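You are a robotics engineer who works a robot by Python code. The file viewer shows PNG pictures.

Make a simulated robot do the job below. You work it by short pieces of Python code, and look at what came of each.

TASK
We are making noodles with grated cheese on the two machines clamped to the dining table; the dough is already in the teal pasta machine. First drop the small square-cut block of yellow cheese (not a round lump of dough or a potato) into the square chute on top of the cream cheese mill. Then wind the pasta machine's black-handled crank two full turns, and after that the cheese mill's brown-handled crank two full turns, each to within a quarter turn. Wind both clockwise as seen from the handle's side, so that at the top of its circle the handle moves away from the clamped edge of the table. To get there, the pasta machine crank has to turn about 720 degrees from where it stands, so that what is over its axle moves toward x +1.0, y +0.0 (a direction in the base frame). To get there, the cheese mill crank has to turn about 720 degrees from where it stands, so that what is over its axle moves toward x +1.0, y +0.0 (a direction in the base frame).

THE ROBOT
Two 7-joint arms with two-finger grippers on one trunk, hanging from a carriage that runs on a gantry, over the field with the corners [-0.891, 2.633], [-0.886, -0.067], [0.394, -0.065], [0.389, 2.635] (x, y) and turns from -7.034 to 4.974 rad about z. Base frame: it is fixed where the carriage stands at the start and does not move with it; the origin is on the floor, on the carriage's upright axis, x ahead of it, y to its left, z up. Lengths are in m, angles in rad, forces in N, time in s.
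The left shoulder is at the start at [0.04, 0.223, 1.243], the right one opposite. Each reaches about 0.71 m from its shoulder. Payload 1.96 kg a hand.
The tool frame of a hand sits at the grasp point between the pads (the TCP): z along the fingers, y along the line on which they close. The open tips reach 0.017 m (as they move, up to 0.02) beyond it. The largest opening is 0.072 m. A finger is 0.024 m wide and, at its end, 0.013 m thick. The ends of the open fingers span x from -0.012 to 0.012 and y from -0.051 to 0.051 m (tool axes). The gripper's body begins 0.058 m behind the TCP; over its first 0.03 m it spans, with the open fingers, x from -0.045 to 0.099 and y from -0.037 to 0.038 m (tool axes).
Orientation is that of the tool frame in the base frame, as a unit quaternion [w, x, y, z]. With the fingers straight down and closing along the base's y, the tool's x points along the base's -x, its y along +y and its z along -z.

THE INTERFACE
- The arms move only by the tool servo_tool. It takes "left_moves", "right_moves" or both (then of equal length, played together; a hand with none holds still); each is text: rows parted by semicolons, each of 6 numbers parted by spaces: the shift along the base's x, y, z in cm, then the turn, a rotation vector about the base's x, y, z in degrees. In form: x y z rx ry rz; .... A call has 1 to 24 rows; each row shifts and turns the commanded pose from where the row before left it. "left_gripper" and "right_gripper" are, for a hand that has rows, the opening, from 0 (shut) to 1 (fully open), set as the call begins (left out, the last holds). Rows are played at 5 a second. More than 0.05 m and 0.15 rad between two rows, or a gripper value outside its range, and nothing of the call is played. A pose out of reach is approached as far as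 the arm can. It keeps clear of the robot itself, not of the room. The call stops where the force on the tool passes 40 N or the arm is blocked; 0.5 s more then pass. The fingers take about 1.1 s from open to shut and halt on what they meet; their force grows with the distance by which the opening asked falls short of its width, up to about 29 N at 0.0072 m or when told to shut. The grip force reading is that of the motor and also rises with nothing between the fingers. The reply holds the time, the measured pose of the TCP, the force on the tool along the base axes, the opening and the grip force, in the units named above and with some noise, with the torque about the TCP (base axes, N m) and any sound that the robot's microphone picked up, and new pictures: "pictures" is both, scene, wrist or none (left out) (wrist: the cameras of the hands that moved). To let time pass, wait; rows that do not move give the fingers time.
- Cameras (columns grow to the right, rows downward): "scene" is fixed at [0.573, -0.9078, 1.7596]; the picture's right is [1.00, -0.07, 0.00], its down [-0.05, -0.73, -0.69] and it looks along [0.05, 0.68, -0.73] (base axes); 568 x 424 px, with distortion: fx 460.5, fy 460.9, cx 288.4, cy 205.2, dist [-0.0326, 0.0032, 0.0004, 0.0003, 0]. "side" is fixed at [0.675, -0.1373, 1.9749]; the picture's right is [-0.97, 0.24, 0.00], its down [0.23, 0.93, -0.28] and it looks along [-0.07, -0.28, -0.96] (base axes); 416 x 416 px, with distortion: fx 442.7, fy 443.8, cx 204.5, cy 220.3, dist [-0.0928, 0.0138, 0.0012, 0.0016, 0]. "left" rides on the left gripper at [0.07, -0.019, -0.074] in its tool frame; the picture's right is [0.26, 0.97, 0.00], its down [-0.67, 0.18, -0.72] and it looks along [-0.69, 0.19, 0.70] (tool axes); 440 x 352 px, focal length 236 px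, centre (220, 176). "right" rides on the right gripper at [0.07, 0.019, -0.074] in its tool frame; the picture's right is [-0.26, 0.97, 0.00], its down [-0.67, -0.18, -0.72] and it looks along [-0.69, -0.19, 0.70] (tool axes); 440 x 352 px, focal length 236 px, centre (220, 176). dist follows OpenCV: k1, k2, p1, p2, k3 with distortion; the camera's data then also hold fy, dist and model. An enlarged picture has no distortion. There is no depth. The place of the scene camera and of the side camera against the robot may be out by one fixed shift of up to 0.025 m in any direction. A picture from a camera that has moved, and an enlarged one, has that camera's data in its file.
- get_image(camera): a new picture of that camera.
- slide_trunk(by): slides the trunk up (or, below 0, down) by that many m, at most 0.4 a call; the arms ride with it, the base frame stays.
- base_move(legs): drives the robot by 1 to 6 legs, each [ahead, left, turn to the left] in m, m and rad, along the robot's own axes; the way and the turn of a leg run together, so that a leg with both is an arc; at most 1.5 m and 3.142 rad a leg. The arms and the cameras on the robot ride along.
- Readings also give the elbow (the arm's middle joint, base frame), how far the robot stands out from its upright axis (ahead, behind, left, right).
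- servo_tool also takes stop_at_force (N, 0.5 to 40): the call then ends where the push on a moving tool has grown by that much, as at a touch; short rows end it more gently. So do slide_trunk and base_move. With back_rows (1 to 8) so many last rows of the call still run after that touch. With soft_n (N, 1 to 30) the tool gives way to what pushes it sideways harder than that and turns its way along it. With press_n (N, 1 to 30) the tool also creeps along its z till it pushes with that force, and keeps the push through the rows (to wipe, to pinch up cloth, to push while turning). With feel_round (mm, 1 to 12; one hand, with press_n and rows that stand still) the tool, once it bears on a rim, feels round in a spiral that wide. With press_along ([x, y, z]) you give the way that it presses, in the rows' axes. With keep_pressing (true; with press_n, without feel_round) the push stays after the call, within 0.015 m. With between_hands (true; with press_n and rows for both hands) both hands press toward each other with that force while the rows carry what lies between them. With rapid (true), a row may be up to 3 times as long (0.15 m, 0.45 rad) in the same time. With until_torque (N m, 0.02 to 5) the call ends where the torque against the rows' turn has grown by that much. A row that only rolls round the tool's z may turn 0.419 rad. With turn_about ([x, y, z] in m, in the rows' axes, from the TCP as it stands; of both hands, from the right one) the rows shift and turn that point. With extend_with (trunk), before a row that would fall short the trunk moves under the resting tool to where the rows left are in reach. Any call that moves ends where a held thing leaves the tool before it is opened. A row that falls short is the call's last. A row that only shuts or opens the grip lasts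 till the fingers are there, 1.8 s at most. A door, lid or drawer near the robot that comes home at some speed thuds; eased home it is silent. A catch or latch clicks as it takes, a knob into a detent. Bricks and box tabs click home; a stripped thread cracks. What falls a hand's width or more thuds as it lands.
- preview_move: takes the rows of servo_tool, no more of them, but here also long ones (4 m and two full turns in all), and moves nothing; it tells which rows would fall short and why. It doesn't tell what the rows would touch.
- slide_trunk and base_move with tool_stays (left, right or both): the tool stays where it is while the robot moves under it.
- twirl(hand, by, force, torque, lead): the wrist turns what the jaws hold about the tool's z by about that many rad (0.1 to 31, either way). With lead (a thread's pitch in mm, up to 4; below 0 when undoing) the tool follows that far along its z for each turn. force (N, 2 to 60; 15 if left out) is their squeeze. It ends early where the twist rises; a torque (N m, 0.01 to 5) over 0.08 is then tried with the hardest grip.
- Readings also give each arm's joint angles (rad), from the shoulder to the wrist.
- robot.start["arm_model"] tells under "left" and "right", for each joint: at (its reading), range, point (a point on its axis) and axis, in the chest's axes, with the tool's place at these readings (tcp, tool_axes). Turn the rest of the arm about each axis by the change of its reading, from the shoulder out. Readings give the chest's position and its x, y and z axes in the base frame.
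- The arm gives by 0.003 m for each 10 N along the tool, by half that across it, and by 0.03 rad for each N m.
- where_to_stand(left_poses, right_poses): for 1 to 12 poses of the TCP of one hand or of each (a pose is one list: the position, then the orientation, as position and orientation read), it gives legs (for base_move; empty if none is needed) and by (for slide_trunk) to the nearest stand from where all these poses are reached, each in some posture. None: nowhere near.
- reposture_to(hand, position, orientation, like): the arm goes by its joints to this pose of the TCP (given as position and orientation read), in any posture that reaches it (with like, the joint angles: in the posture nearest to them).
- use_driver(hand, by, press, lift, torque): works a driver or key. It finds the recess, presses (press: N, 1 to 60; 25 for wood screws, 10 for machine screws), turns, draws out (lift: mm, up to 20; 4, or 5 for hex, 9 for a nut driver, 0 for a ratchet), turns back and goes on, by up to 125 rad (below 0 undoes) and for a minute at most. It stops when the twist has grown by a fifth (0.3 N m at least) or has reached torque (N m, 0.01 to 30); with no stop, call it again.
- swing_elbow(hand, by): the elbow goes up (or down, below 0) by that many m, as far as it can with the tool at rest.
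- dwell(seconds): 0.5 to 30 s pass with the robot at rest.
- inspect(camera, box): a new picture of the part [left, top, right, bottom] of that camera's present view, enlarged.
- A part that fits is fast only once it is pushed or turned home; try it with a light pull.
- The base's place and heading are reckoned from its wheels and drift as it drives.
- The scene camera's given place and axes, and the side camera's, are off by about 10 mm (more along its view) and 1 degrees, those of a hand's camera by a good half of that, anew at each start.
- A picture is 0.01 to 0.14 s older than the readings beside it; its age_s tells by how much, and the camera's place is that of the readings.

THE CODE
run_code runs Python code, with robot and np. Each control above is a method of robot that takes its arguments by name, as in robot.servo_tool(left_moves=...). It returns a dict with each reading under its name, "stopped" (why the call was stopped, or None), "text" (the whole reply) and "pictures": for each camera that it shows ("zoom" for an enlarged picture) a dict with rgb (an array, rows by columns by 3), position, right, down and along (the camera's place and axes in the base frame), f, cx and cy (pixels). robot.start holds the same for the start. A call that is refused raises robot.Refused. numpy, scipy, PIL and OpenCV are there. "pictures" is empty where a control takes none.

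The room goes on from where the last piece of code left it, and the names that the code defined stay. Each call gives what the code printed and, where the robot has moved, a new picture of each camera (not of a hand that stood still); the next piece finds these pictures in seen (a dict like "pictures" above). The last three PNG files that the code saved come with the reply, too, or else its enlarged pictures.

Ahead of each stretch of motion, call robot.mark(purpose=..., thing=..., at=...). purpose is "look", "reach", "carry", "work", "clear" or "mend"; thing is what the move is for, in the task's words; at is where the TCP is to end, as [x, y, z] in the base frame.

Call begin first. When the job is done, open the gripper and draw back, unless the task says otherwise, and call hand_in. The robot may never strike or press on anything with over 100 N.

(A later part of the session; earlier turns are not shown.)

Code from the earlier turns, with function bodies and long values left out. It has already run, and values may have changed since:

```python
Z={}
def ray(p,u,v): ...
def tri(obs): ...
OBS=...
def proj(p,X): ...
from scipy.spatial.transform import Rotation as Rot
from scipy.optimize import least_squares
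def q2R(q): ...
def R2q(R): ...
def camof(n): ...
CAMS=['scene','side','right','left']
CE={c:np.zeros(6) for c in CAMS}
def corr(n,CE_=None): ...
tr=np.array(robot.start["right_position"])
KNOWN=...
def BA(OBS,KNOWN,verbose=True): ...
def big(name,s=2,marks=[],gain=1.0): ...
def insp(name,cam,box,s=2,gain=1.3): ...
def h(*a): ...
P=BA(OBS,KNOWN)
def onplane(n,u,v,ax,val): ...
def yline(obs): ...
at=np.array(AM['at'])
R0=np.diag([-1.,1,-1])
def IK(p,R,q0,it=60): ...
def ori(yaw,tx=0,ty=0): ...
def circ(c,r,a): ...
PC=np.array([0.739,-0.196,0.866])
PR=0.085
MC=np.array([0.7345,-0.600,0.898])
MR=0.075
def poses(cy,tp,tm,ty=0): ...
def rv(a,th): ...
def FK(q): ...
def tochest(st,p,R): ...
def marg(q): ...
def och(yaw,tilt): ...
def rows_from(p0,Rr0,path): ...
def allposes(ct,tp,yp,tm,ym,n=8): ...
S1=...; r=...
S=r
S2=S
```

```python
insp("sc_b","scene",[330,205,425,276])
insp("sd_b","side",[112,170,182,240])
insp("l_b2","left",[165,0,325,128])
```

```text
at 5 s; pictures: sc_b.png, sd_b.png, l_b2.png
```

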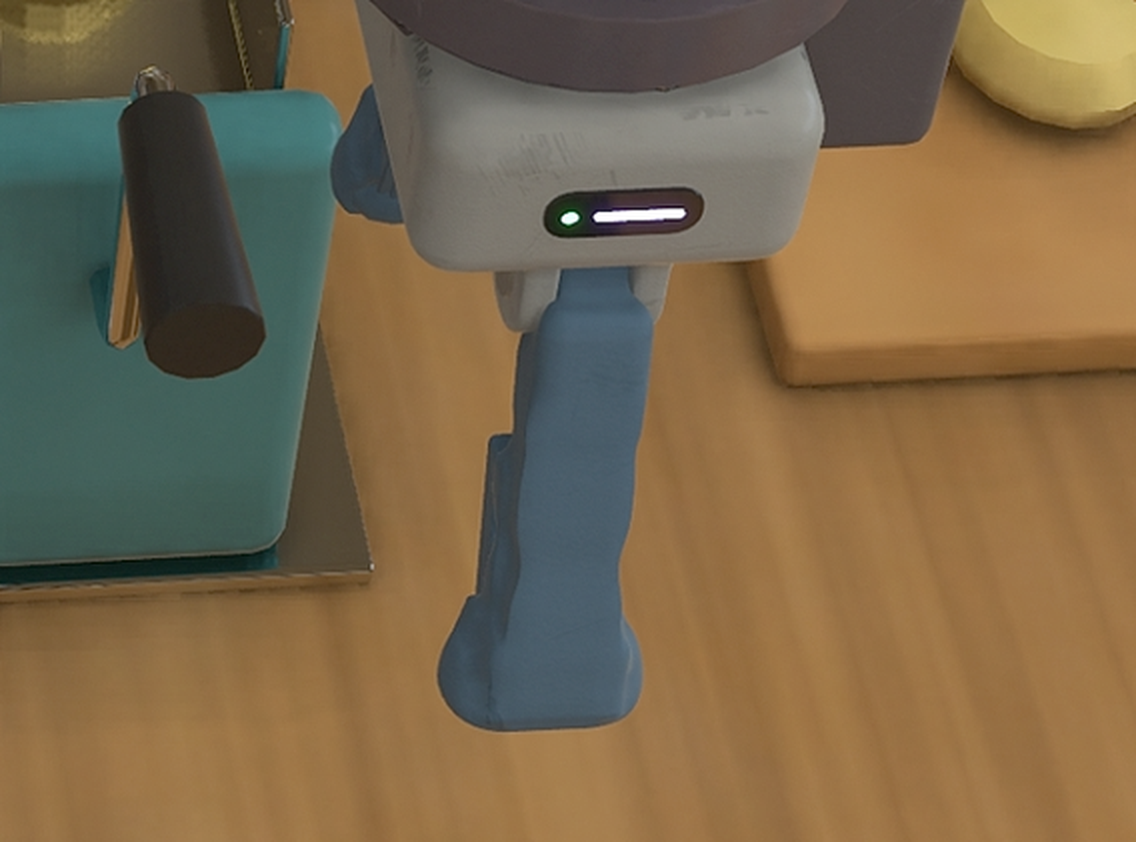

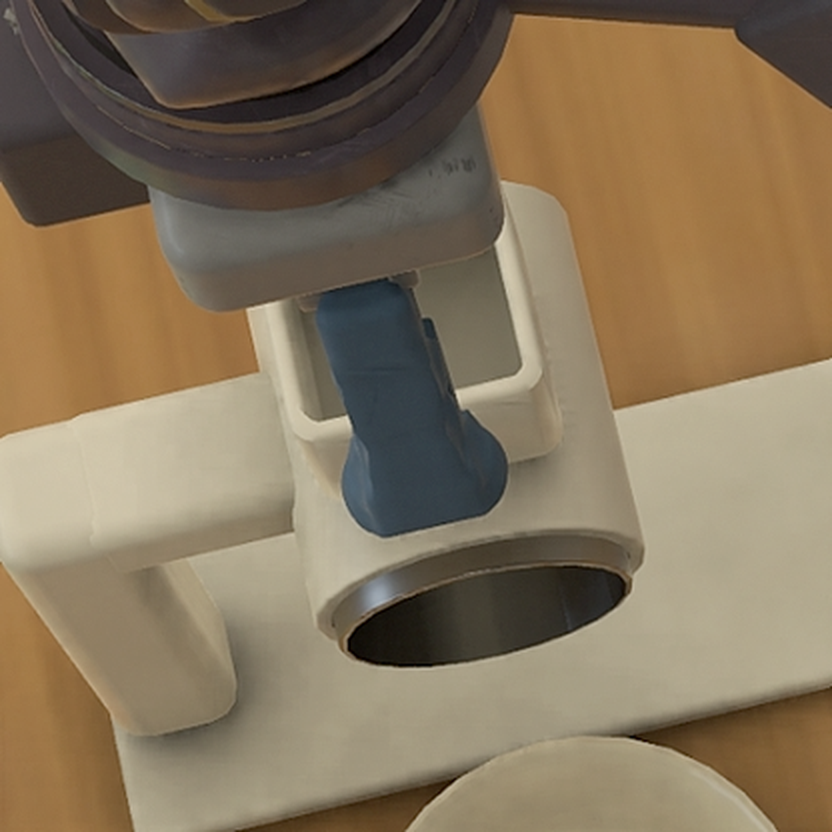

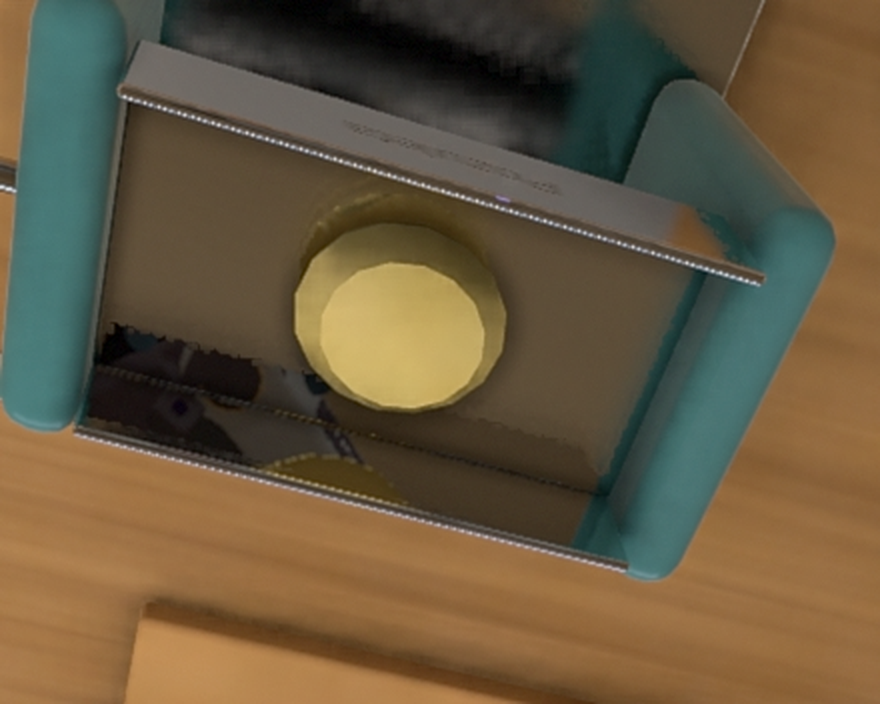

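```python
OLD={'r_mill','r_pasta','l_pasta','r_pc','r_mc'};OLDK={'sc_rf','sc_lf','sd_rf'}
CE['drift']=np.zeros(3)
def drift(X,e): return rv([0,0,1],e[2])@X+[e[0],e[1],0]
def corr(n,CE_=None):
    ce=CE_ or CE;e=ce[camof(n)];p=Z[n]
    R=np.array([p['right'],p['down'],p['along']]).T;pos=p['position']
    if n in OLD: R=rv([0,0,1],ce['drift'][2])@R;pos=drift(pos,ce['drift'])
    R2=R@Rot.from_rotvec(e[3:]).as_matrix();pos=pos+R@e[:3]
    if n in ce: pos=pos+ce[n][:3];R2=R2@Rot.from_rotvec(ce[n][3:]).as_matrix()
    return dict(position=pos,right=R2[:,0],down=R2[:,1],along=R2[:,2],f=p['f'],cx=p['cx'],cy=p['cy'])
def BA(OBS,KNOWN,show=None):
    names=list(OBS);hp=sorted({n for o in OBS.values() for n,_,_ in o if camof(n) in('left','right')})
    n0=27+6*len(hp)
    x0=np.concatenate([CE[c] for c in CAMS]+[CE['drift'],np.zeros(6*len(hp))]+[P.get(k,tri(OBS[k])[0]) for k in names])
    def unp(x):
        ce={c:x[6*i:6*i+6] for i,c in enumerate(CAMS)};ce['drift']=x[24:27]
        for i,n in enumerate(hp): ce[n]=x[27+6*i:33+6*i]
        return ce
    def res(x):
        ce=unp(x);r=[];cache={}
        def C(n):
            if n not in cache: cache[n]=corr(n,ce)
            return cache[n]
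        for c in CAMS:
            sp,sr=(0.018,0.015) if c in('scene','side') else (0.004,0.007)
            r+=list(ce[c][:3]/sp)+list(ce[c][3:]/sr)
        r+=list(ce['drift']/[0.006,0.006,0.008])
        for n in hp: r+=list(ce[n][:3]/0.0005)+list(ce[n][3:]/0.001)
        for i,k in enumerate(names):
            X=x[n0+3*i:n0+3+3*i]
            for n,u,v in OBS[k]:
                p=C(n);d=np.linalg.norm(X-p['position'])
                r+=list((proj(p,X)-[u,v])/np.hypot(0.8,0.0005*p['f']/d))
        for n,u,v,X in KNOWN:
            p=C(n);d=np.linalg.norm(X-p['position'])
            if n in OLDK: X=drift(X,ce['drift'])
            r+=list((proj(p,X)-[u,v])/(0.0015*p['f']/d))
        return np.array(r)
    s=least_squares(res,x0,loss='soft_l1',f_scale=2,x_scale=0.01,max_nfev=25)
    sd=np.sqrt(np.diag(np.linalg.inv(s.jac.T@s.jac)))
    CE.update(unp(s.x))
    for c in CAMS+['drift']: print(c,CE[c])
    for i,k in enumerate(names):
        P[k]=s.x[n0+3*i:n0+3+3*i]
        if show is None or k in show: print(k,P[k],'sd',sd[n0+3*i:n0+3+3*i],[tuple((proj(corr(n),P[k])-[u,v]).round(1).tolist()) for n,u,v in OBS[k]])
    print([(n,(proj(corr(n),drift(X,CE['drift']) if n in OLDK else X)-[u,v]).round(1).tolist()) for n,u,v,X in KNOWN])
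for k in ('ch_xm_ym','ch_xp_ym','ch_xp_yp','ch_xm_yp'): OBS.pop(k);P.pop(k)
# rim mid-line corners
OBS['c_mm']=[('sc_mill',232,174)]+h(('sd_mc',508,522),('r_mc',496,411),('r_b',467,217))
OBS['c_pm']=[('sc_mill',320,169)]+h(('sd_mc',283,572),('r_mc',556,546),('r_b',573,451))
OBS['c_pp']=[('sc_mill',304,90)]+h(('sd_mc',331,785),('r_mc',758,513),('r_b',772,395))
OBS['c_mp']=[('sc_mill',220,94)]+h(('sd_mc',557,733),('r_mc',706,372),('r_b',691,145))
OBS['mh_end']+=h(('r_b',78,472));OBS['mh_in']+=h(('r_b',311,401))
OBS['ph_end']+=h(('l_b',66,191));OBS['ph_in']+=h(('l_b',387,273))
OBS['hop1']+=h(('l_b',714,97),('l_b2',120,92));OBS['hop2']+=h(('l_b',667,460),('l_b2',76,431))
OBS['hop3']+=h(('l_b2',763,280));OBS['hop4']+=h(('l_b2',627,568))
OBS['dough']+=h(('l_b2',402,336))
OBS['cheese_top']+=h(('r_b2',406,385))
t2=np.array(S2['right_position']);R2_=q2R(S2['right_orientation']);t1=np.array(S1['right_position'])
KNOWN+=[('sc_b',550/2,729/2,t2+R2_@[0,-0.049,0.017]),('sd_b',434/2,526/2,t2+R2_@[0,0.050,0.014]),('sc_a',684/2,573/2,t1+R2_@[0,-0.049,0.017])]
BA(OBS,KNOWN)
MAX=h(('sc_mc',436,217),('r_mc',435,256),('sd_mc',410,525),('r_b',466,259))
PAX=h(('sc_pc',467,455),('r_pc',398,252),('sd_pc',456,618),('l_b',602,189))
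print(yline(MAX));print(yline(PAX))
```

```text
scene [-0.0114 -0.0097  0.0177  0.009  -0.0059 -0.0094]
side [ 0.0033  0.0069 -0.002  -0.0172 -0.0066  0.0021]
right [ 0.0008 -0.0014  0.0006 -0.0198 -0.009  -0.0034]
left [-0.0089 -0.002   0.0118 -0.0006 -0.0031  0.004 ]
drift [-0.      0.     -0.0024]
mh_end [ 0.7346 -0.6239  0.9788] sd [0.0015 0.0023 0.0028] [(-1.0, 0.8), (0.4, -0.4), (0.6, 0.3), (0.4, 0.5)]
mh_in [ 0.735  -0.5662  0.9786] sd [0.0014 0.002  0.0028] [(-0.9, 0.4), (0.3, 0.3), (-0.1, 0.2), (0.2, 0.6)]
mbase_xp_yp [ 0.8355 -0.4524  0.7695] sd [0.0027 0.0024 0.0052] [(-0.3, -0.7), (0.7, -0.4)]
mbase_xm_ym [ 0.6064 -0.5321  0.7637] sd [0.0017 0.0026 0.0054] [(-0.1, -0.0), (-0.1, 0.0)]
mbase_xm_yp [ 0.6075 -0.453   0.7618] sd [0.0017 0.0024 0.0053] [(0.3, 0.0), (0.4, -0.0)]
cheese_top [ 0.9535 -0.3828  0.7982] sd [0.0032 0.0022 0.0045] [(0.3, 0.6), (0.5, 0.6), (-0.4, 1.9), (0.4, -0.9)]
ph_end [ 0.7401 -0.2217  0.9573] sd [0.0014 0.0019 0.0031] [(1.2, -0.7), (-0.1, -0.6), (0.4, -0.7)]
ph_in [ 0.7401 -0.1637  0.9571] sd [0.0014 0.0022 0.0032] [(-0.1, -0.9), (0.9, 0.4), (-1.7, 0.1), (0.3, 0.4)]
pb_xm_ym [ 0.6419 -0.1307  0.7625] sd [0.0018 0.0028 0.0053] [(-0.6, 0.2), (-1.1, -0.4), (0.8, -0.3), (-0.1, 0.1)]
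pb_xp_ym [ 0.8107 -0.1316  0.7643] sd [0.0024 0.003  0.0054] [(0.1, 0.0), (0.1, -0.0)]
dough [ 0.7398 -0.0333  0.9119] sd [0.0017 0.0031 0.0041] [(-1.1, -0.8), (-0.3, -0.3), (-0.7, 0.1), (0.7, -0.5), (-0.2, 0.8)]
p_ax [ 0.7405 -0.132   0.8731] sd [0.0018 0.0025 0.004 ] [(-0.3, 0.7), (0.4, 0.4)]
hop1 [ 0.7027 -0.1088  0.9244] sd [0.0015 0.0025 0.0036] [(-0.3, 0.1), (-0.1, 0.3), (-0.2, 0.8), (-0.3, 0.2), (0.0, -0.6)]
hop2 [ 0.778  -0.1086  0.9243] sd [0.0017 0.0025 0.0036] [(1.0, -0.5), (0.3, -0.7), (0.0, 0.4), (-0.6, -0.1), (-0.4, -0.3)]
hop3 [0.7024 0.0425 0.9248] sd [0.0018 0.0036 0.0041] [(-0.4, -0.3), (-0.0, -0.6), (-0.5, -0.1), (-0.0, 0.8)]
hop4 [0.7779 0.043  0.9235] sd [0.002  0.0037 0.0042] [(0.1, 0.3), (-0.0, 0.4), (0.4, 0.4), (0.1, -0.6)]
c_mm [ 0.7117 -0.5166  0.9817] sd [0.0013 0.0018 0.0027] [(1.6, -0.9), (0.3, 0.6), (-0.4, -0.9), (-1.0, -0.1)]
c_pm [ 0.7582 -0.5171  0.9816] sd [0.0014 0.0018 0.0027] [(0.2, 0.1), (0.4, 0.8), (0.5, 0.0), (-1.0, 0.4)]
c_pp [ 0.7583 -0.471   0.9824] sd [0.0014 0.0016 0.0027] [(-0.7, 0.3), (-0.9, -0.8), (-0.5, 0.3), (1.6, -0.4)]
c_mp [ 0.712  -0.4704  0.9822] sd [0.0012 0.0016 0.0027] [(0.2, 0.1), (-0.6, -0.2), (-0.4, 0.4), (0.6, -0.9)]
[('sc_rf', [0.5, 1.5]), ('sc_rf', [1.4, 2.3]), ('sc_lf', [2.1, 0.8]), ('sc_lf', [1.3, 1.4]), ('sd_rf', [0.5, -5.8]), ('sc_b', [-2.6, -3.2]), ('sd_b', [0.8, 2.5]), ('sc_a', [-0.1, -0.5])]
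(array([0.7357, 0.9038]), array([-0., -0., -0.,  0.]), [array([ 0.7357, -0.5344,  0.9038]), array([ 0.7357, -0.5434,  0.9038]), array([ 0.7357, -0.5518,  0.9038]), array([ 0.7358, -0.5495,  0.9038])])
(array([0.7403, 0.8729]), array([ 0.0003,  0.0001,  0.0001, -0.0005]), [array([ 0.7406, -0.1317,  0.8729]), array([ 0.7405, -0.1321,  0.8729]), array([ 0.7404, -0.1322,  0.8729]), array([ 0.7399, -0.1352,  0.8729])])
at 5 s; pictures: none, as the robot has not moved
```

```python
from scipy.interpolate import CubicSpline
from scipy.spatial.transform import RotationSpline, Slerp
def pose(r): return np.array(r['right_position']),q2R(r['right_orientation'])
def smooth(p0,Ra,way,vmax=0.04,wmax=0.12,nmin=3):
    ps=np.array([p0]+[w[0] for w in way]);Rs=Rot.from_matrix([Ra]+[w[1] for w in way])
    seg=[max(np.linalg.norm(ps[i+1]-ps[i])/vmax,(Rs[i+1]*Rs[i].inv()).magnitude()/wmax,1e-3) for i in range(len(ps)-1)]
    s=np.r_[0,np.cumsum(seg)]
    from scipy.interpolate import PchipInterpolator
    f=PchipInterpolator(s,ps,axis=0);g=Slerp(s,Rs)
    n=max(nmin,int(np.ceil(s[-1]+2)))
    w=np.minimum(1,np.minimum(np.arange(1,n+1),np.arange(n,0,-1))/3.);u=np.minimum(np.cumsum(w)/w.sum()*s[-1],s[-1])
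    return [(f(x),g(x).as_matrix()) for x in u]
def brief(r):
    print('t',r['time'],'stop',r['stopped'],'p',np.array(r['right_position']),'F',r['right_wrist_force'],'M',r['right_moment'],'w',r['right_gripper_width'],'g',r['right_grasp_force'],'q',np.round(r['right_joint angles'],2),'elb',r['right_elbow'])
def play(path,start=None,grip=None,check=True,**kw):
    global S,CMD
    p0,Ra=start or pose(S)
    rows=rows_from(p0,Ra,path)
    if check:
        t=robot.preview_move(right_moves=rows)['text']
        if 'every row is in reach' not in t: print('PREVIEW',t);raise RuntimeError('preview')
    if grip is not None: kw['right_gripper']=grip
    S=robot.servo_tool(right_moves=rows,**kw);CMD=path[-1];brief(S)
    p,R=pose(S);print('  err',p-CMD[0],np.degrees(Rot.from_matrix(R@CMD[1].T).as_rotvec()).round(2))
    return S
insp("sc_bl","scene",[280,70,375,141])
RC=och(-45,25);GC=np.array([0.9535,-0.3825,0.794])
path=smooth(*pose(S),[(GC-0.08*RC[:,2],RC)]);print(len(path))
robot.mark(purpose="reach",thing="block of yellow cheese",at=GC.round(3).tolist())
play(path)
S3=S
insp("r_c","right",[90,0,350,208],gain=1.1)
insp("sc_c","scene",[360,215,520,365],gain=1.1)
```

```text
12
t 7.5 stop None p [ 0.9301 -0.3613  0.8641] F [0.4, -0.1, 0.3] M [0.03, 0.02, 0.02] w 0.072 g 0.0 q [ 1.94 -0.22 -0.53  1.19 -0.28 -0.48  1.03] elb [0.6628, -0.2334, 1.174]
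  err [ 0.0005 -0.0027 -0.0024] [0.11 0.07 0.07]
at 8 s; pictures: scene, right, side, sc_bl.png, r_c.png, sc_c.png
```

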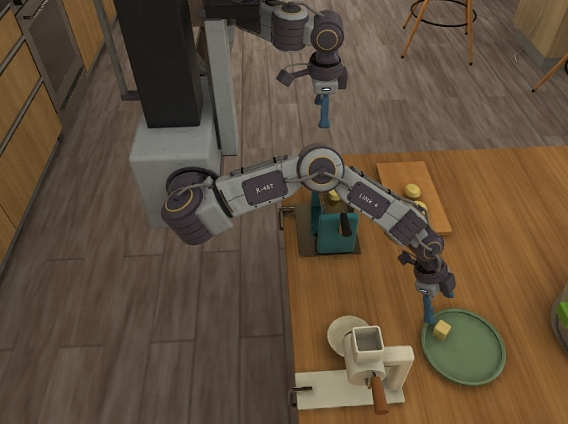

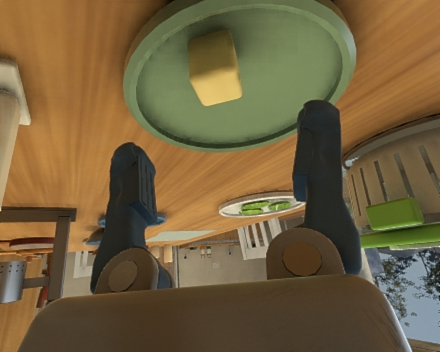

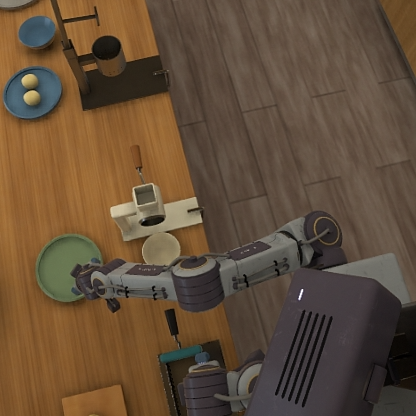

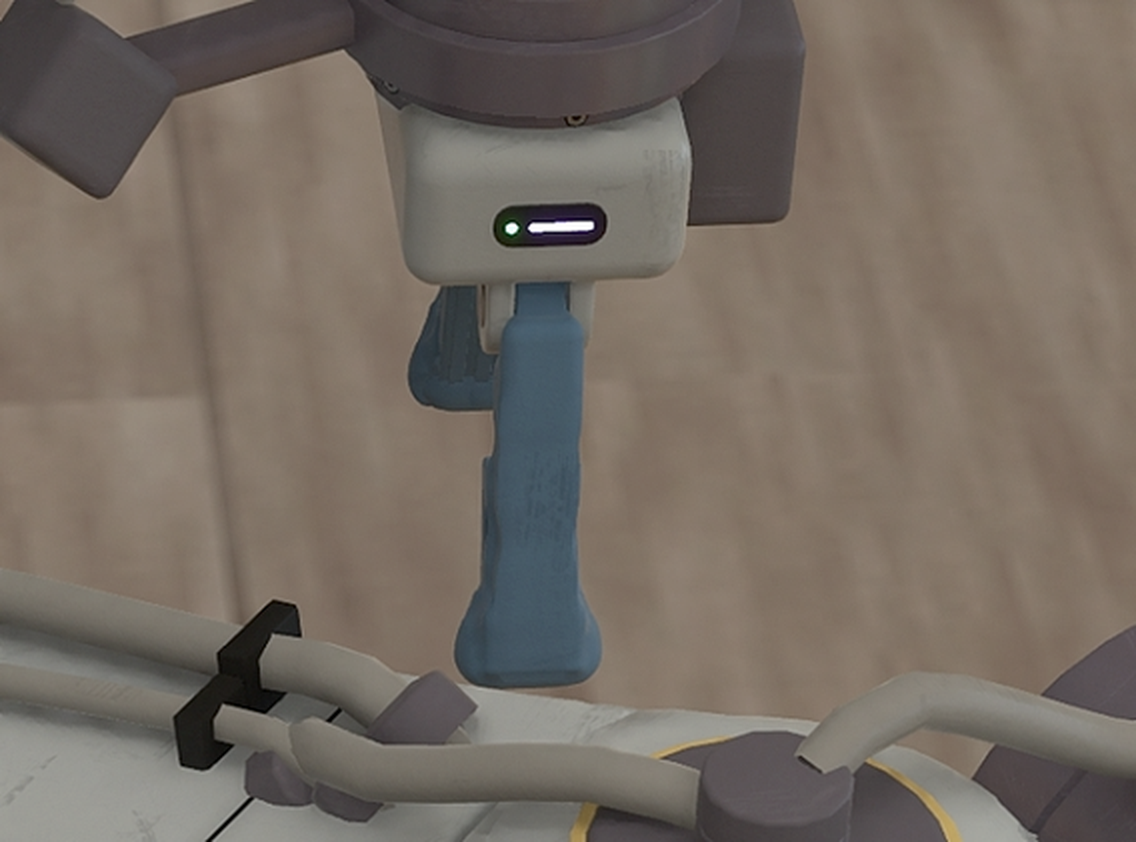

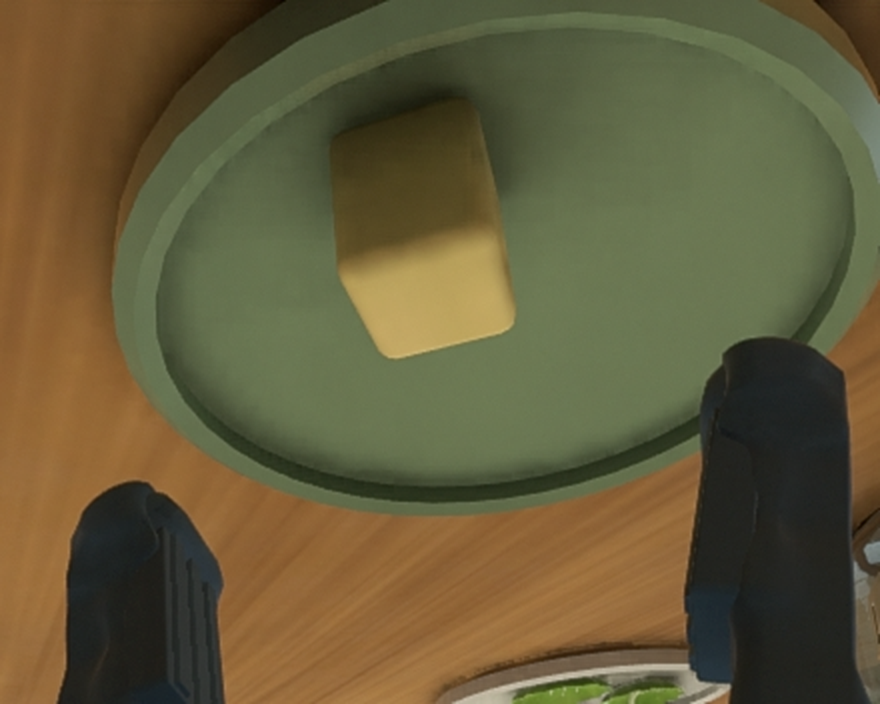

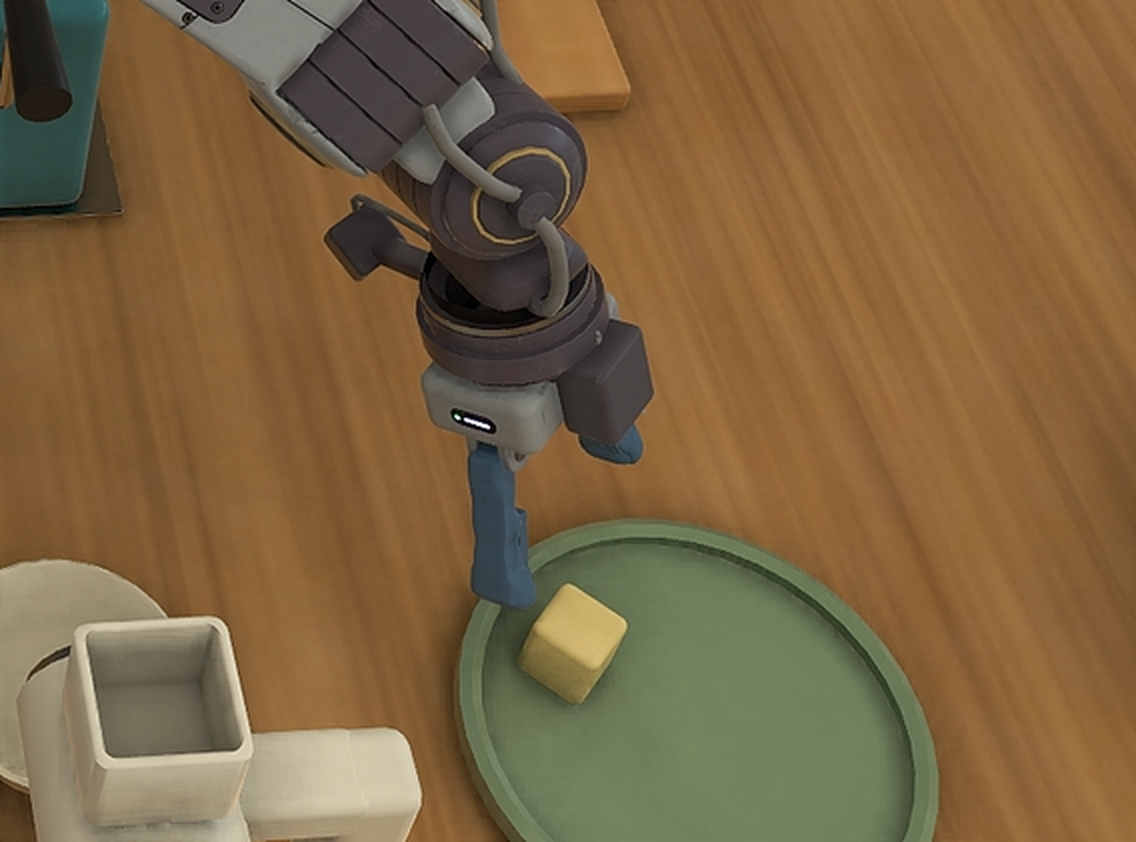

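```python
def ps_(r,hand): return np.array(r[hand+'_position']),q2R(r[hand+'_orientation'])
st0=robot.start
TOOLP={'led':(np.array([0.007,-0.037,-0.068]),np.array([0.003,0.0005,0.005])),'tipo':(np.array([0,-0.049,0.016]),np.array([0.0005,0.0015,0.0012])),'tipi':(np.array([0,0.038,0.017]),np.array([0.0005,0.002,0.0012])),'tips':(np.array([0,0.050,0.014]),np.array([0.0005,0.001,0.002]))}
TOBS=[('led','sc_rf',135.5,61,ps_(st0,'right')),('led','sc_lf',207,85,ps_(st0,'left')),('led','sc_a',349,173,ps_(S1,'right')),('led','sc_b',284.5,109,ps_(S2,'right')),('led','sc_bl',255.7,114.2,ps_(S2,'left')),('led','sc_c',228.7,208.7,ps_(S3,'right')),
('tipo','sc_rf',270,392,ps_(st0,'right')),('tipi','sc_rf',342,155,ps_(st0,'right')),('tipo','sc_lf',290,358,ps_(st0,'left')),('tipi','sc_lf',334,236,ps_(st0,'left')),
('tipo','sc_b',275,364.5,ps_(S2,'right')),('tipo','sc_a',342,286.5,ps_(S1,'right')),('tipo','sc_bl',264.5,343,ps_(S2,'left')),('tipo','sc_c',248.5,301.5,ps_(S3,'right')),
('tips','sd_rf',181,365,ps_(st0,'right')),('tips','sd_b',217,263,ps_(S2,'right'))]
def BA(show=None):
    names=list(OBS);hp=sorted({n for o in OBS.values() for n,_,_ in o if camof(n) in('left','right')});tn=list(TOOLP)
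    n1=27+6*len(hp);n0=n1+3*len(tn)
    x0=np.concatenate([CE[c] for c in CAMS]+[CE['drift'],np.zeros(6*len(hp))]+[TOOLP[k][0] for k in tn]+[P.get(k,tri(OBS[k])[0]) for k in names])
    def unp(x):
        ce={c:x[6*i:6*i+6] for i,c in enumerate(CAMS)};ce['drift']=x[24:27]
        for i,n in enumerate(hp): ce[n]=x[27+6*i:33+6*i]
        for i,n in enumerate(tn): ce[n]=x[n1+3*i:n1+3+3*i]
        return ce
    def tres(ce,C):
        out=[]
        for k,n,u,v,(t,R) in TOBS:
            X=t+R@ce[k];p=C(n);d=np.linalg.norm(X-p['position'])
            if n in OLDK: X=drift(X,ce['drift'])
            out.append((proj(p,X)-[u,v])*d/p['f'])
        return np.array(out)
    def res(x):
        ce=unp(x);r=[];cache={}
        def C(n):
            if n not in cache: cache[n]=corr(n,ce)
            return cache[n]
        for c in CAMS:
            sp,sr=(0.018,0.015) if c in('scene','side') else (np.array([0.004,0.004,0.008]),0.007)
            r+=list(ce[c][:3]/sp)+list(ce[c][3:]/sr)
        r+=list(ce['drift']/[0.006,0.006,0.008])
        for n in hp: r+=list(ce[n][:3]/0.001)+list(ce[n][3:]/0.003)
        for n in tn: r+=list((ce[n]-TOOLP[n][0])/TOOLP[n][1])
        for i,k in enumerate(names):
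            X=x[n0+3*i:n0+3+3*i]
            for n,u,v in OBS[k]:
                p=C(n);d=np.linalg.norm(X-p['position'])
                r+=list((proj(p,X)-[u,v])/np.hypot(0.8,0.0005*p['f']/d))
        r+=list(tres(ce,C).ravel()/0.0012)
        return np.array(r)
    s=least_squares(res,x0,loss='soft_l1',f_scale=2,x_scale=0.01,max_nfev=25)
    sd=np.sqrt(np.diag(np.linalg.inv(s.jac.T@s.jac)))
    CE.update(unp(s.x))
    for c in CAMS+['drift']+tn: print(c,CE[c])
    for i,k in enumerate(names):
        P[k]=s.x[n0+3*i:n0+3+3*i]
        if show is None or k in show: print(k,P[k],'sd',sd[n0+3*i:n0+3+3*i],[tuple((proj(corr(n),P[k])-[u,v]).round(1).tolist()) for n,u,v in OBS[k]])
    print([(t[0],t[1],(1000*e).round(1).tolist()) for t,e in zip(TOBS,tres(CE,corr))])
OBS['cheese_top']+=h(('r_c',438,303.4))
BA()
print(yline(MAX)[0],yline(PAX)[0],CE['r_c'])
zt=P['cheese_top'][2]
C=np.array([onplane('r_c',u/2,v/2,2,zt) for u,v in [(337,272),(502,228),(517,328),(388,362)]]);print(C)
for i in range(4):
    e=C[(i+1)%4]-C[i];print(np.linalg.norm(e).round(4),np.degrees(np.arctan2(e[1],e[0])).round(1))
for dz in (0.026,0.028,0.03,0.032): print(dz,2*proj(corr('r_c'),C[0]-[0,0,dz]),2*proj(corr('r_c'),C[1]-[0,0,dz]))
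```

```text
scene [-0.0091 -0.0147  0.0178  0.0033 -0.0088 -0.0039]
side [-0.0008  0.0125 -0.0018 -0.0111 -0.0017  0.0028]
right [-0.0003 -0.001   0.0002 -0.0157 -0.0114 -0.0038]
left [-0.0077 -0.0031  0.0132  0.0034 -0.0082  0.0028]
drift [ 0.0011  0.0027 -0.0037]
led [ 0.0064 -0.037  -0.0701]
tipo [ 0.     -0.0492  0.0156]
tipi [0.0001 0.0382 0.0167]
tips [-0.      0.0501  0.0143]
mh_end [ 0.733  -0.6247  0.979 ] sd [0.0009 0.0011 0.002 ] [(-1.1, 0.9), (0.3, -0.2), (0.6, 0.5), (0.3, 0.3)]
mh_in [ 0.7335 -0.567   0.9787] sd [0.0008 0.0011 0.0019] [(-1.0, 0.5), (0.2, 0.4), (-0.1, 0.3), (0.2, 0.5)]
mbase_xp_yp [ 0.8327 -0.4538  0.7704] sd [0.0015 0.0017 0.0036] [(-0.3, -0.7), (0.7, -0.4)]
mbase_xm_ym [ 0.6035 -0.5336  0.7643] sd [0.001  0.0015 0.0032] [(-0.1, -0.0), (-0.1, 0.0)]
mbase_xm_yp [ 0.6048 -0.4545  0.762 ] sd [0.001  0.0015 0.0031] [(0.4, 0.0), (0.4, -0.0)]
cheese_top [ 0.9511 -0.3849  0.7966] sd [0.0012 0.0013 0.0022] [(0.2, -0.1), (0.4, 0.4), (-0.7, 0.7), (-0.0, -0.2), (0.0, -0.2)]
ph_end [ 0.739  -0.2227  0.9558] sd [0.0008 0.0013 0.0019] [(1.0, -0.5), (0.1, -0.7), (0.4, -0.4)]
ph_in [ 0.7392 -0.1647  0.9552] sd [0.0009 0.0014 0.0019] [(-0.2, -0.4), (1.0, 0.3), (-1.2, 0.2), (0.3, 0.5)]
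pb_xm_ym [ 0.6398 -0.1321  0.7608] sd [0.0011 0.0019 0.0028] [(-0.6, 0.1), (-0.9, -0.0), (0.6, 0.0), (-0.2, -0.3)]
pb_xp_ym [ 0.8087 -0.1336  0.7618] sd [0.0013 0.0019 0.003 ] [(0.1, 0.0), (0.1, -0.0)]
dough [ 0.7389 -0.0345  0.9093] sd [0.0011 0.0019 0.0023] [(-1.0, -0.5), (-0.3, -0.2), (-0.6, 0.2), (0.6, -0.4), (-0.1, 0.6)]
p_ax [ 0.7392 -0.1333  0.8711] sd [0.0011 0.0017 0.0023] [(-0.2, 0.6), (0.4, 0.3)]
hop1 [ 0.7017 -0.1098  0.9226] sd [0.0009 0.0016 0.002 ] [(-0.2, 0.2), (-0.1, 0.2), (-0.1, 0.8), (-0.3, 0.1), (-0.0, -0.3)]
hop2 [ 0.777  -0.1098  0.9221] sd [0.001  0.0016 0.0021] [(1.2, -0.5), (0.5, -0.7), (-0.0, 0.2), (-0.6, -0.3), (-0.3, -0.2)]
hop3 [0.7018 0.0416 0.9221] sd [0.0012 0.0022 0.0024] [(-0.3, -0.2), (-0.0, -0.7), (-0.6, 0.0), (0.1, 0.7)]
hop4 [0.7772 0.0418 0.9205] sd [0.0013 0.0022 0.0025] [(0.2, 0.4), (0.0, 0.3), (0.3, 0.6), (0.1, -0.8)]
c_mm [ 0.7102 -0.5173  0.9818] sd [0.0008 0.0011 0.0019] [(1.5, -0.9), (0.3, 0.5), (-0.4, -0.9), (-0.9, -0.1)]
c_pm [ 0.7567 -0.5179  0.9815] sd [0.0008 0.0011 0.0019] [(0.1, 0.1), (0.3, 0.8), (0.6, -0.1), (-1.1, 0.4)]
c_pp [ 0.7569 -0.4718  0.9821] sd [0.0008 0.0011 0.0019] [(-0.7, 0.2), (-1.0, -0.9), (-0.4, 0.1), (1.4, -0.4)]
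c_mp [ 0.7105 -0.4711  0.9822] sd [0.0007 0.0011 0.0019] [(0.1, 0.1), (-0.6, -0.4), (-0.4, 0.2), (0.6, -0.7)]
[('led', 'sc_rf', [-0.4, 0.6]), ('led', 'sc_lf', [-0.1, -0.2]), ('led', 'sc_a', [-0.1, -0.6]), ('led', 'sc_b', [0.4, -1.0]), ('led', 'sc_bl', [0.0, 1.2]), ('led', 'sc_c', [0.1, 0.2]), ('tipo', 'sc_rf', [0.2, 0.8]), ('tipi', 'sc_rf', [0.7, 0.7]), ('tipo', 'sc_lf', [0.1, -0.8]), ('tipi', 'sc_lf', [0.1, -0.5]), ('tipo', 'sc_b', [-0.3, -1.2]), ('tipo', 'sc_a', [-0.4, -0.3]), ('tipo', 'sc_bl', [0.3, 1.3]), ('tipo', 'sc_c', [-0.1, 0.3]), ('tips', 'sd_rf', [0.0, -0.6]), ('tips', 'sd_b', [0.1, 0.5])]
[0.7337 0.9042] [0.739 0.871] [-0.0001  0.0002 -0.0002  0.0005  0.      0.    ]
[[ 0.9299 -0.3851  0.7966]
 [ 0.9517 -0.3638  0.7966]
 [ 0.9702 -0.3849  0.7966]
 [ 0.9507 -0.4053  0.7966]]
0.0304 44.3
0.028 -48.8
0.0282 -133.7
0.0289 135.8
0.026 [328.5748 162.7508] [483.6744 117.033 ]
0.028 [327.9635 154.8522] [482.3499 109.0299]
0.03 [327.3574 147.0209] [481.0372 101.0976]
0.032 [326.7565 139.2561] [479.7361  93.2351]
at 8 s; pictures: none, as the robot has not moved
```

```python
GC=np.array([0.9487,-0.3825,0.796])
robot.mark(purpose="reach",thing="block of yellow cheese",at=GC.round(3).tolist())
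path=smooth(*pose(S),[(GC,RC)],vmax=0.02)
play(path)
if not S['stopped']:
    S=robot.servo_tool(right_moves="0 0 0 0 0 0",right_gripper=0.32);brief(S)
insp("r_d","right",[90,40,350,248],gain=1.1)
insp("sc_d","scene",[390,270,500,352],gain=1.1)
```

```text
t 9.2 stop None p [ 0.9485 -0.3807  0.7982] F [-0.2, -0.3, -0.4] M [-0.01, -0.01, 0.06] w 0.072 g 0.1 q [ 1.68 -0.1  -0.51  0.88 -0.22 -0.51  1.03] elb [0.6778, -0.2641, 1.106]
  err [-0.0002  0.0018  0.0022] [ 0.2  -0.09  0.  ]
t 10.7 stop None p [ 0.9485 -0.3807  0.7981] F [-0.2, -0.5, 0.0] M [0.01, -0.01, -0.01] w 0.0298 g 22.8 q [ 1.68 -0.1  -0.52  0.88 -0.21 -0.5   1.03] elb [0.6778, -0.2641, 1.106]
at 11 s; pictures: scene, right, side, r_d.png, sc_d.png
```

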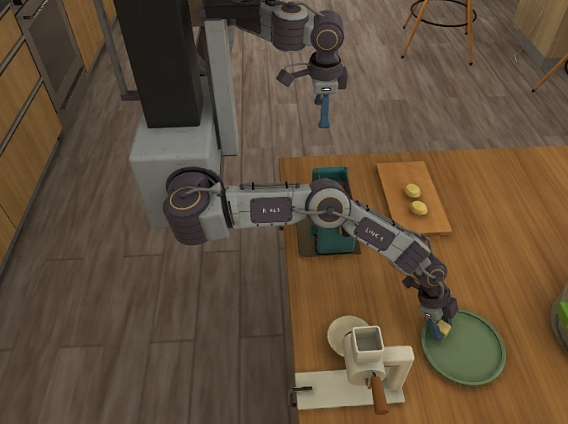

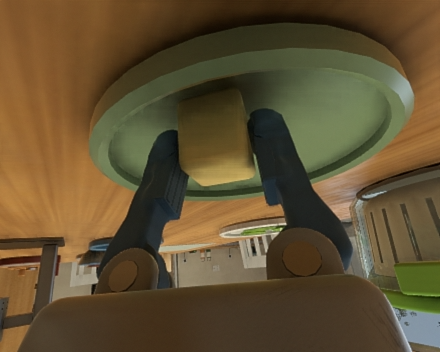

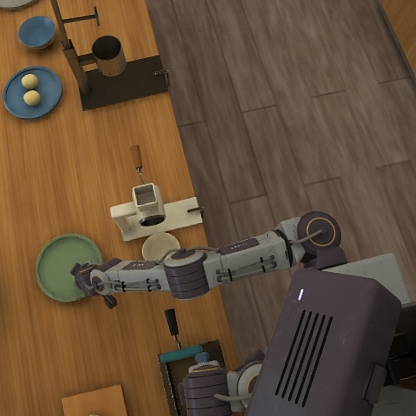

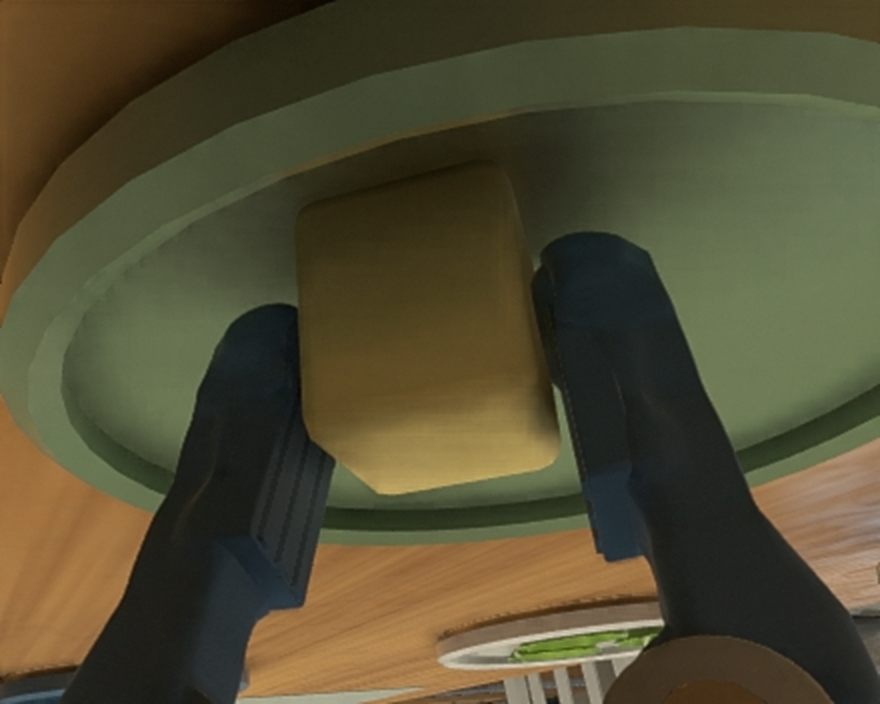

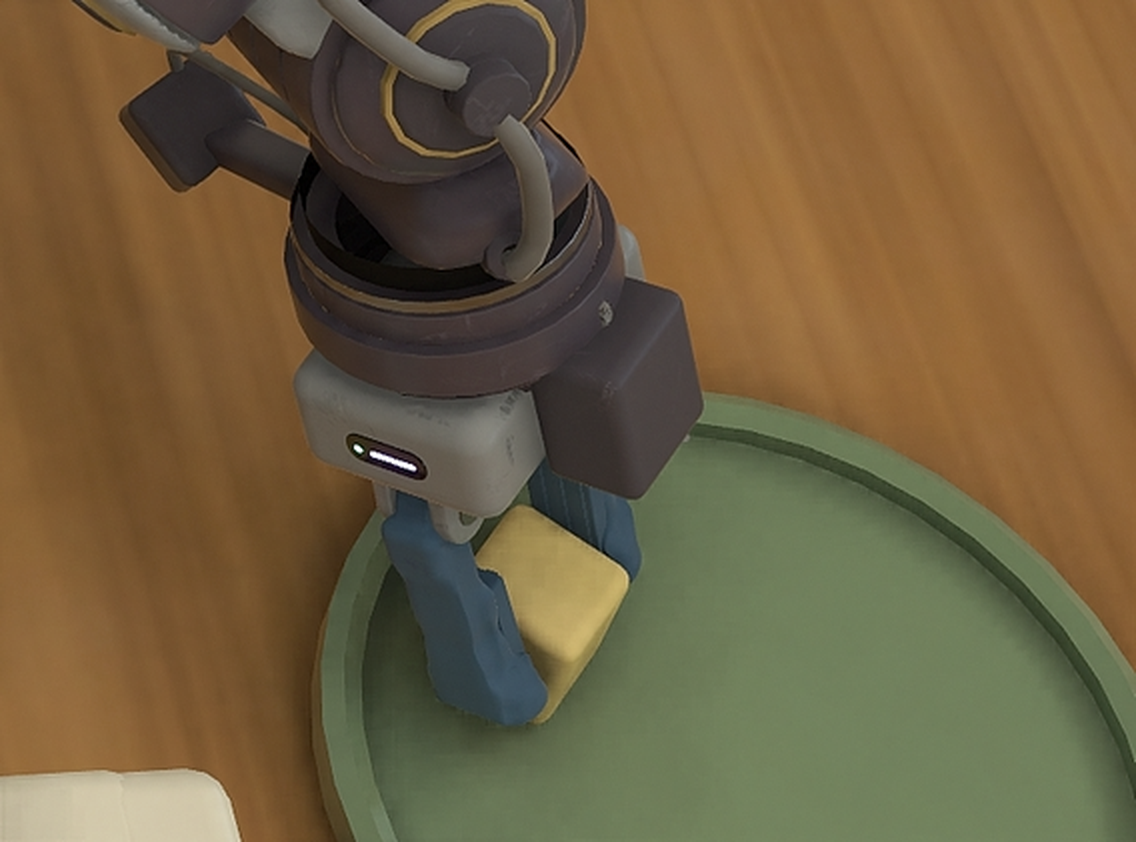

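```python
S4=S
def toolpose(n):
    p=Z[n];Rc=np.array([p['right'],p['down'],p['along']]).T
    return p['position'],Rc
print('cam in tool',[pose(s)[1].T@(Z[n]['position']-pose(s)[0]) for n,s in(('r_b',S2),('r_c',S3),('r_d',S4))])
RD=och(-0.6,25);GD=np.array([0.7288,-0.4945,1.008])
robot.mark(purpose="carry",thing="block of yellow cheese",at=GD.round(3).tolist())
path=smooth(*pose(S),[(np.array([0.94,-0.382,0.88]),och(-42,25)),(np.array([0.85,-0.425,1.025]),och(-22,25)),(np.array([0.765,-0.475,1.055]),och(-6,25)),(GD+[0,0,0.03],RD)],vmax=0.035);print(len(path))
play(path)
S5=S
insp("r_e","right",[90,0,350,208],gain=1.1)
insp("sc_e","scene",[315,275,425,357],gain=1.1)
insp("sd_e","side",[110,155,190,235],gain=1.1)
```

```text
cam in tool [array([ 0.0706,  0.0179, -0.0737]), array([ 0.0696,  0.0197, -0.0745]), array([ 0.0713,  0.0193, -0.0736])]
14
t 14.0 stop None p [ 0.7305 -0.4943  1.0363] F [-0.5, 0.2, -0.6] M [-0.01, -0.02, 0.0] w 0.0298 g 22.9 q [ 2.59 -0.01 -1.17  1.94 -1.   -0.4  -0.34] elb [0.5602, -0.2984, 1.3213]
  err [ 0.0017  0.0002 -0.0017] [ 0.08 -0.43 -0.32]
at 14 s; pictures: scene, right, side, r_e.png, sc_e.png, sd_e.png
```

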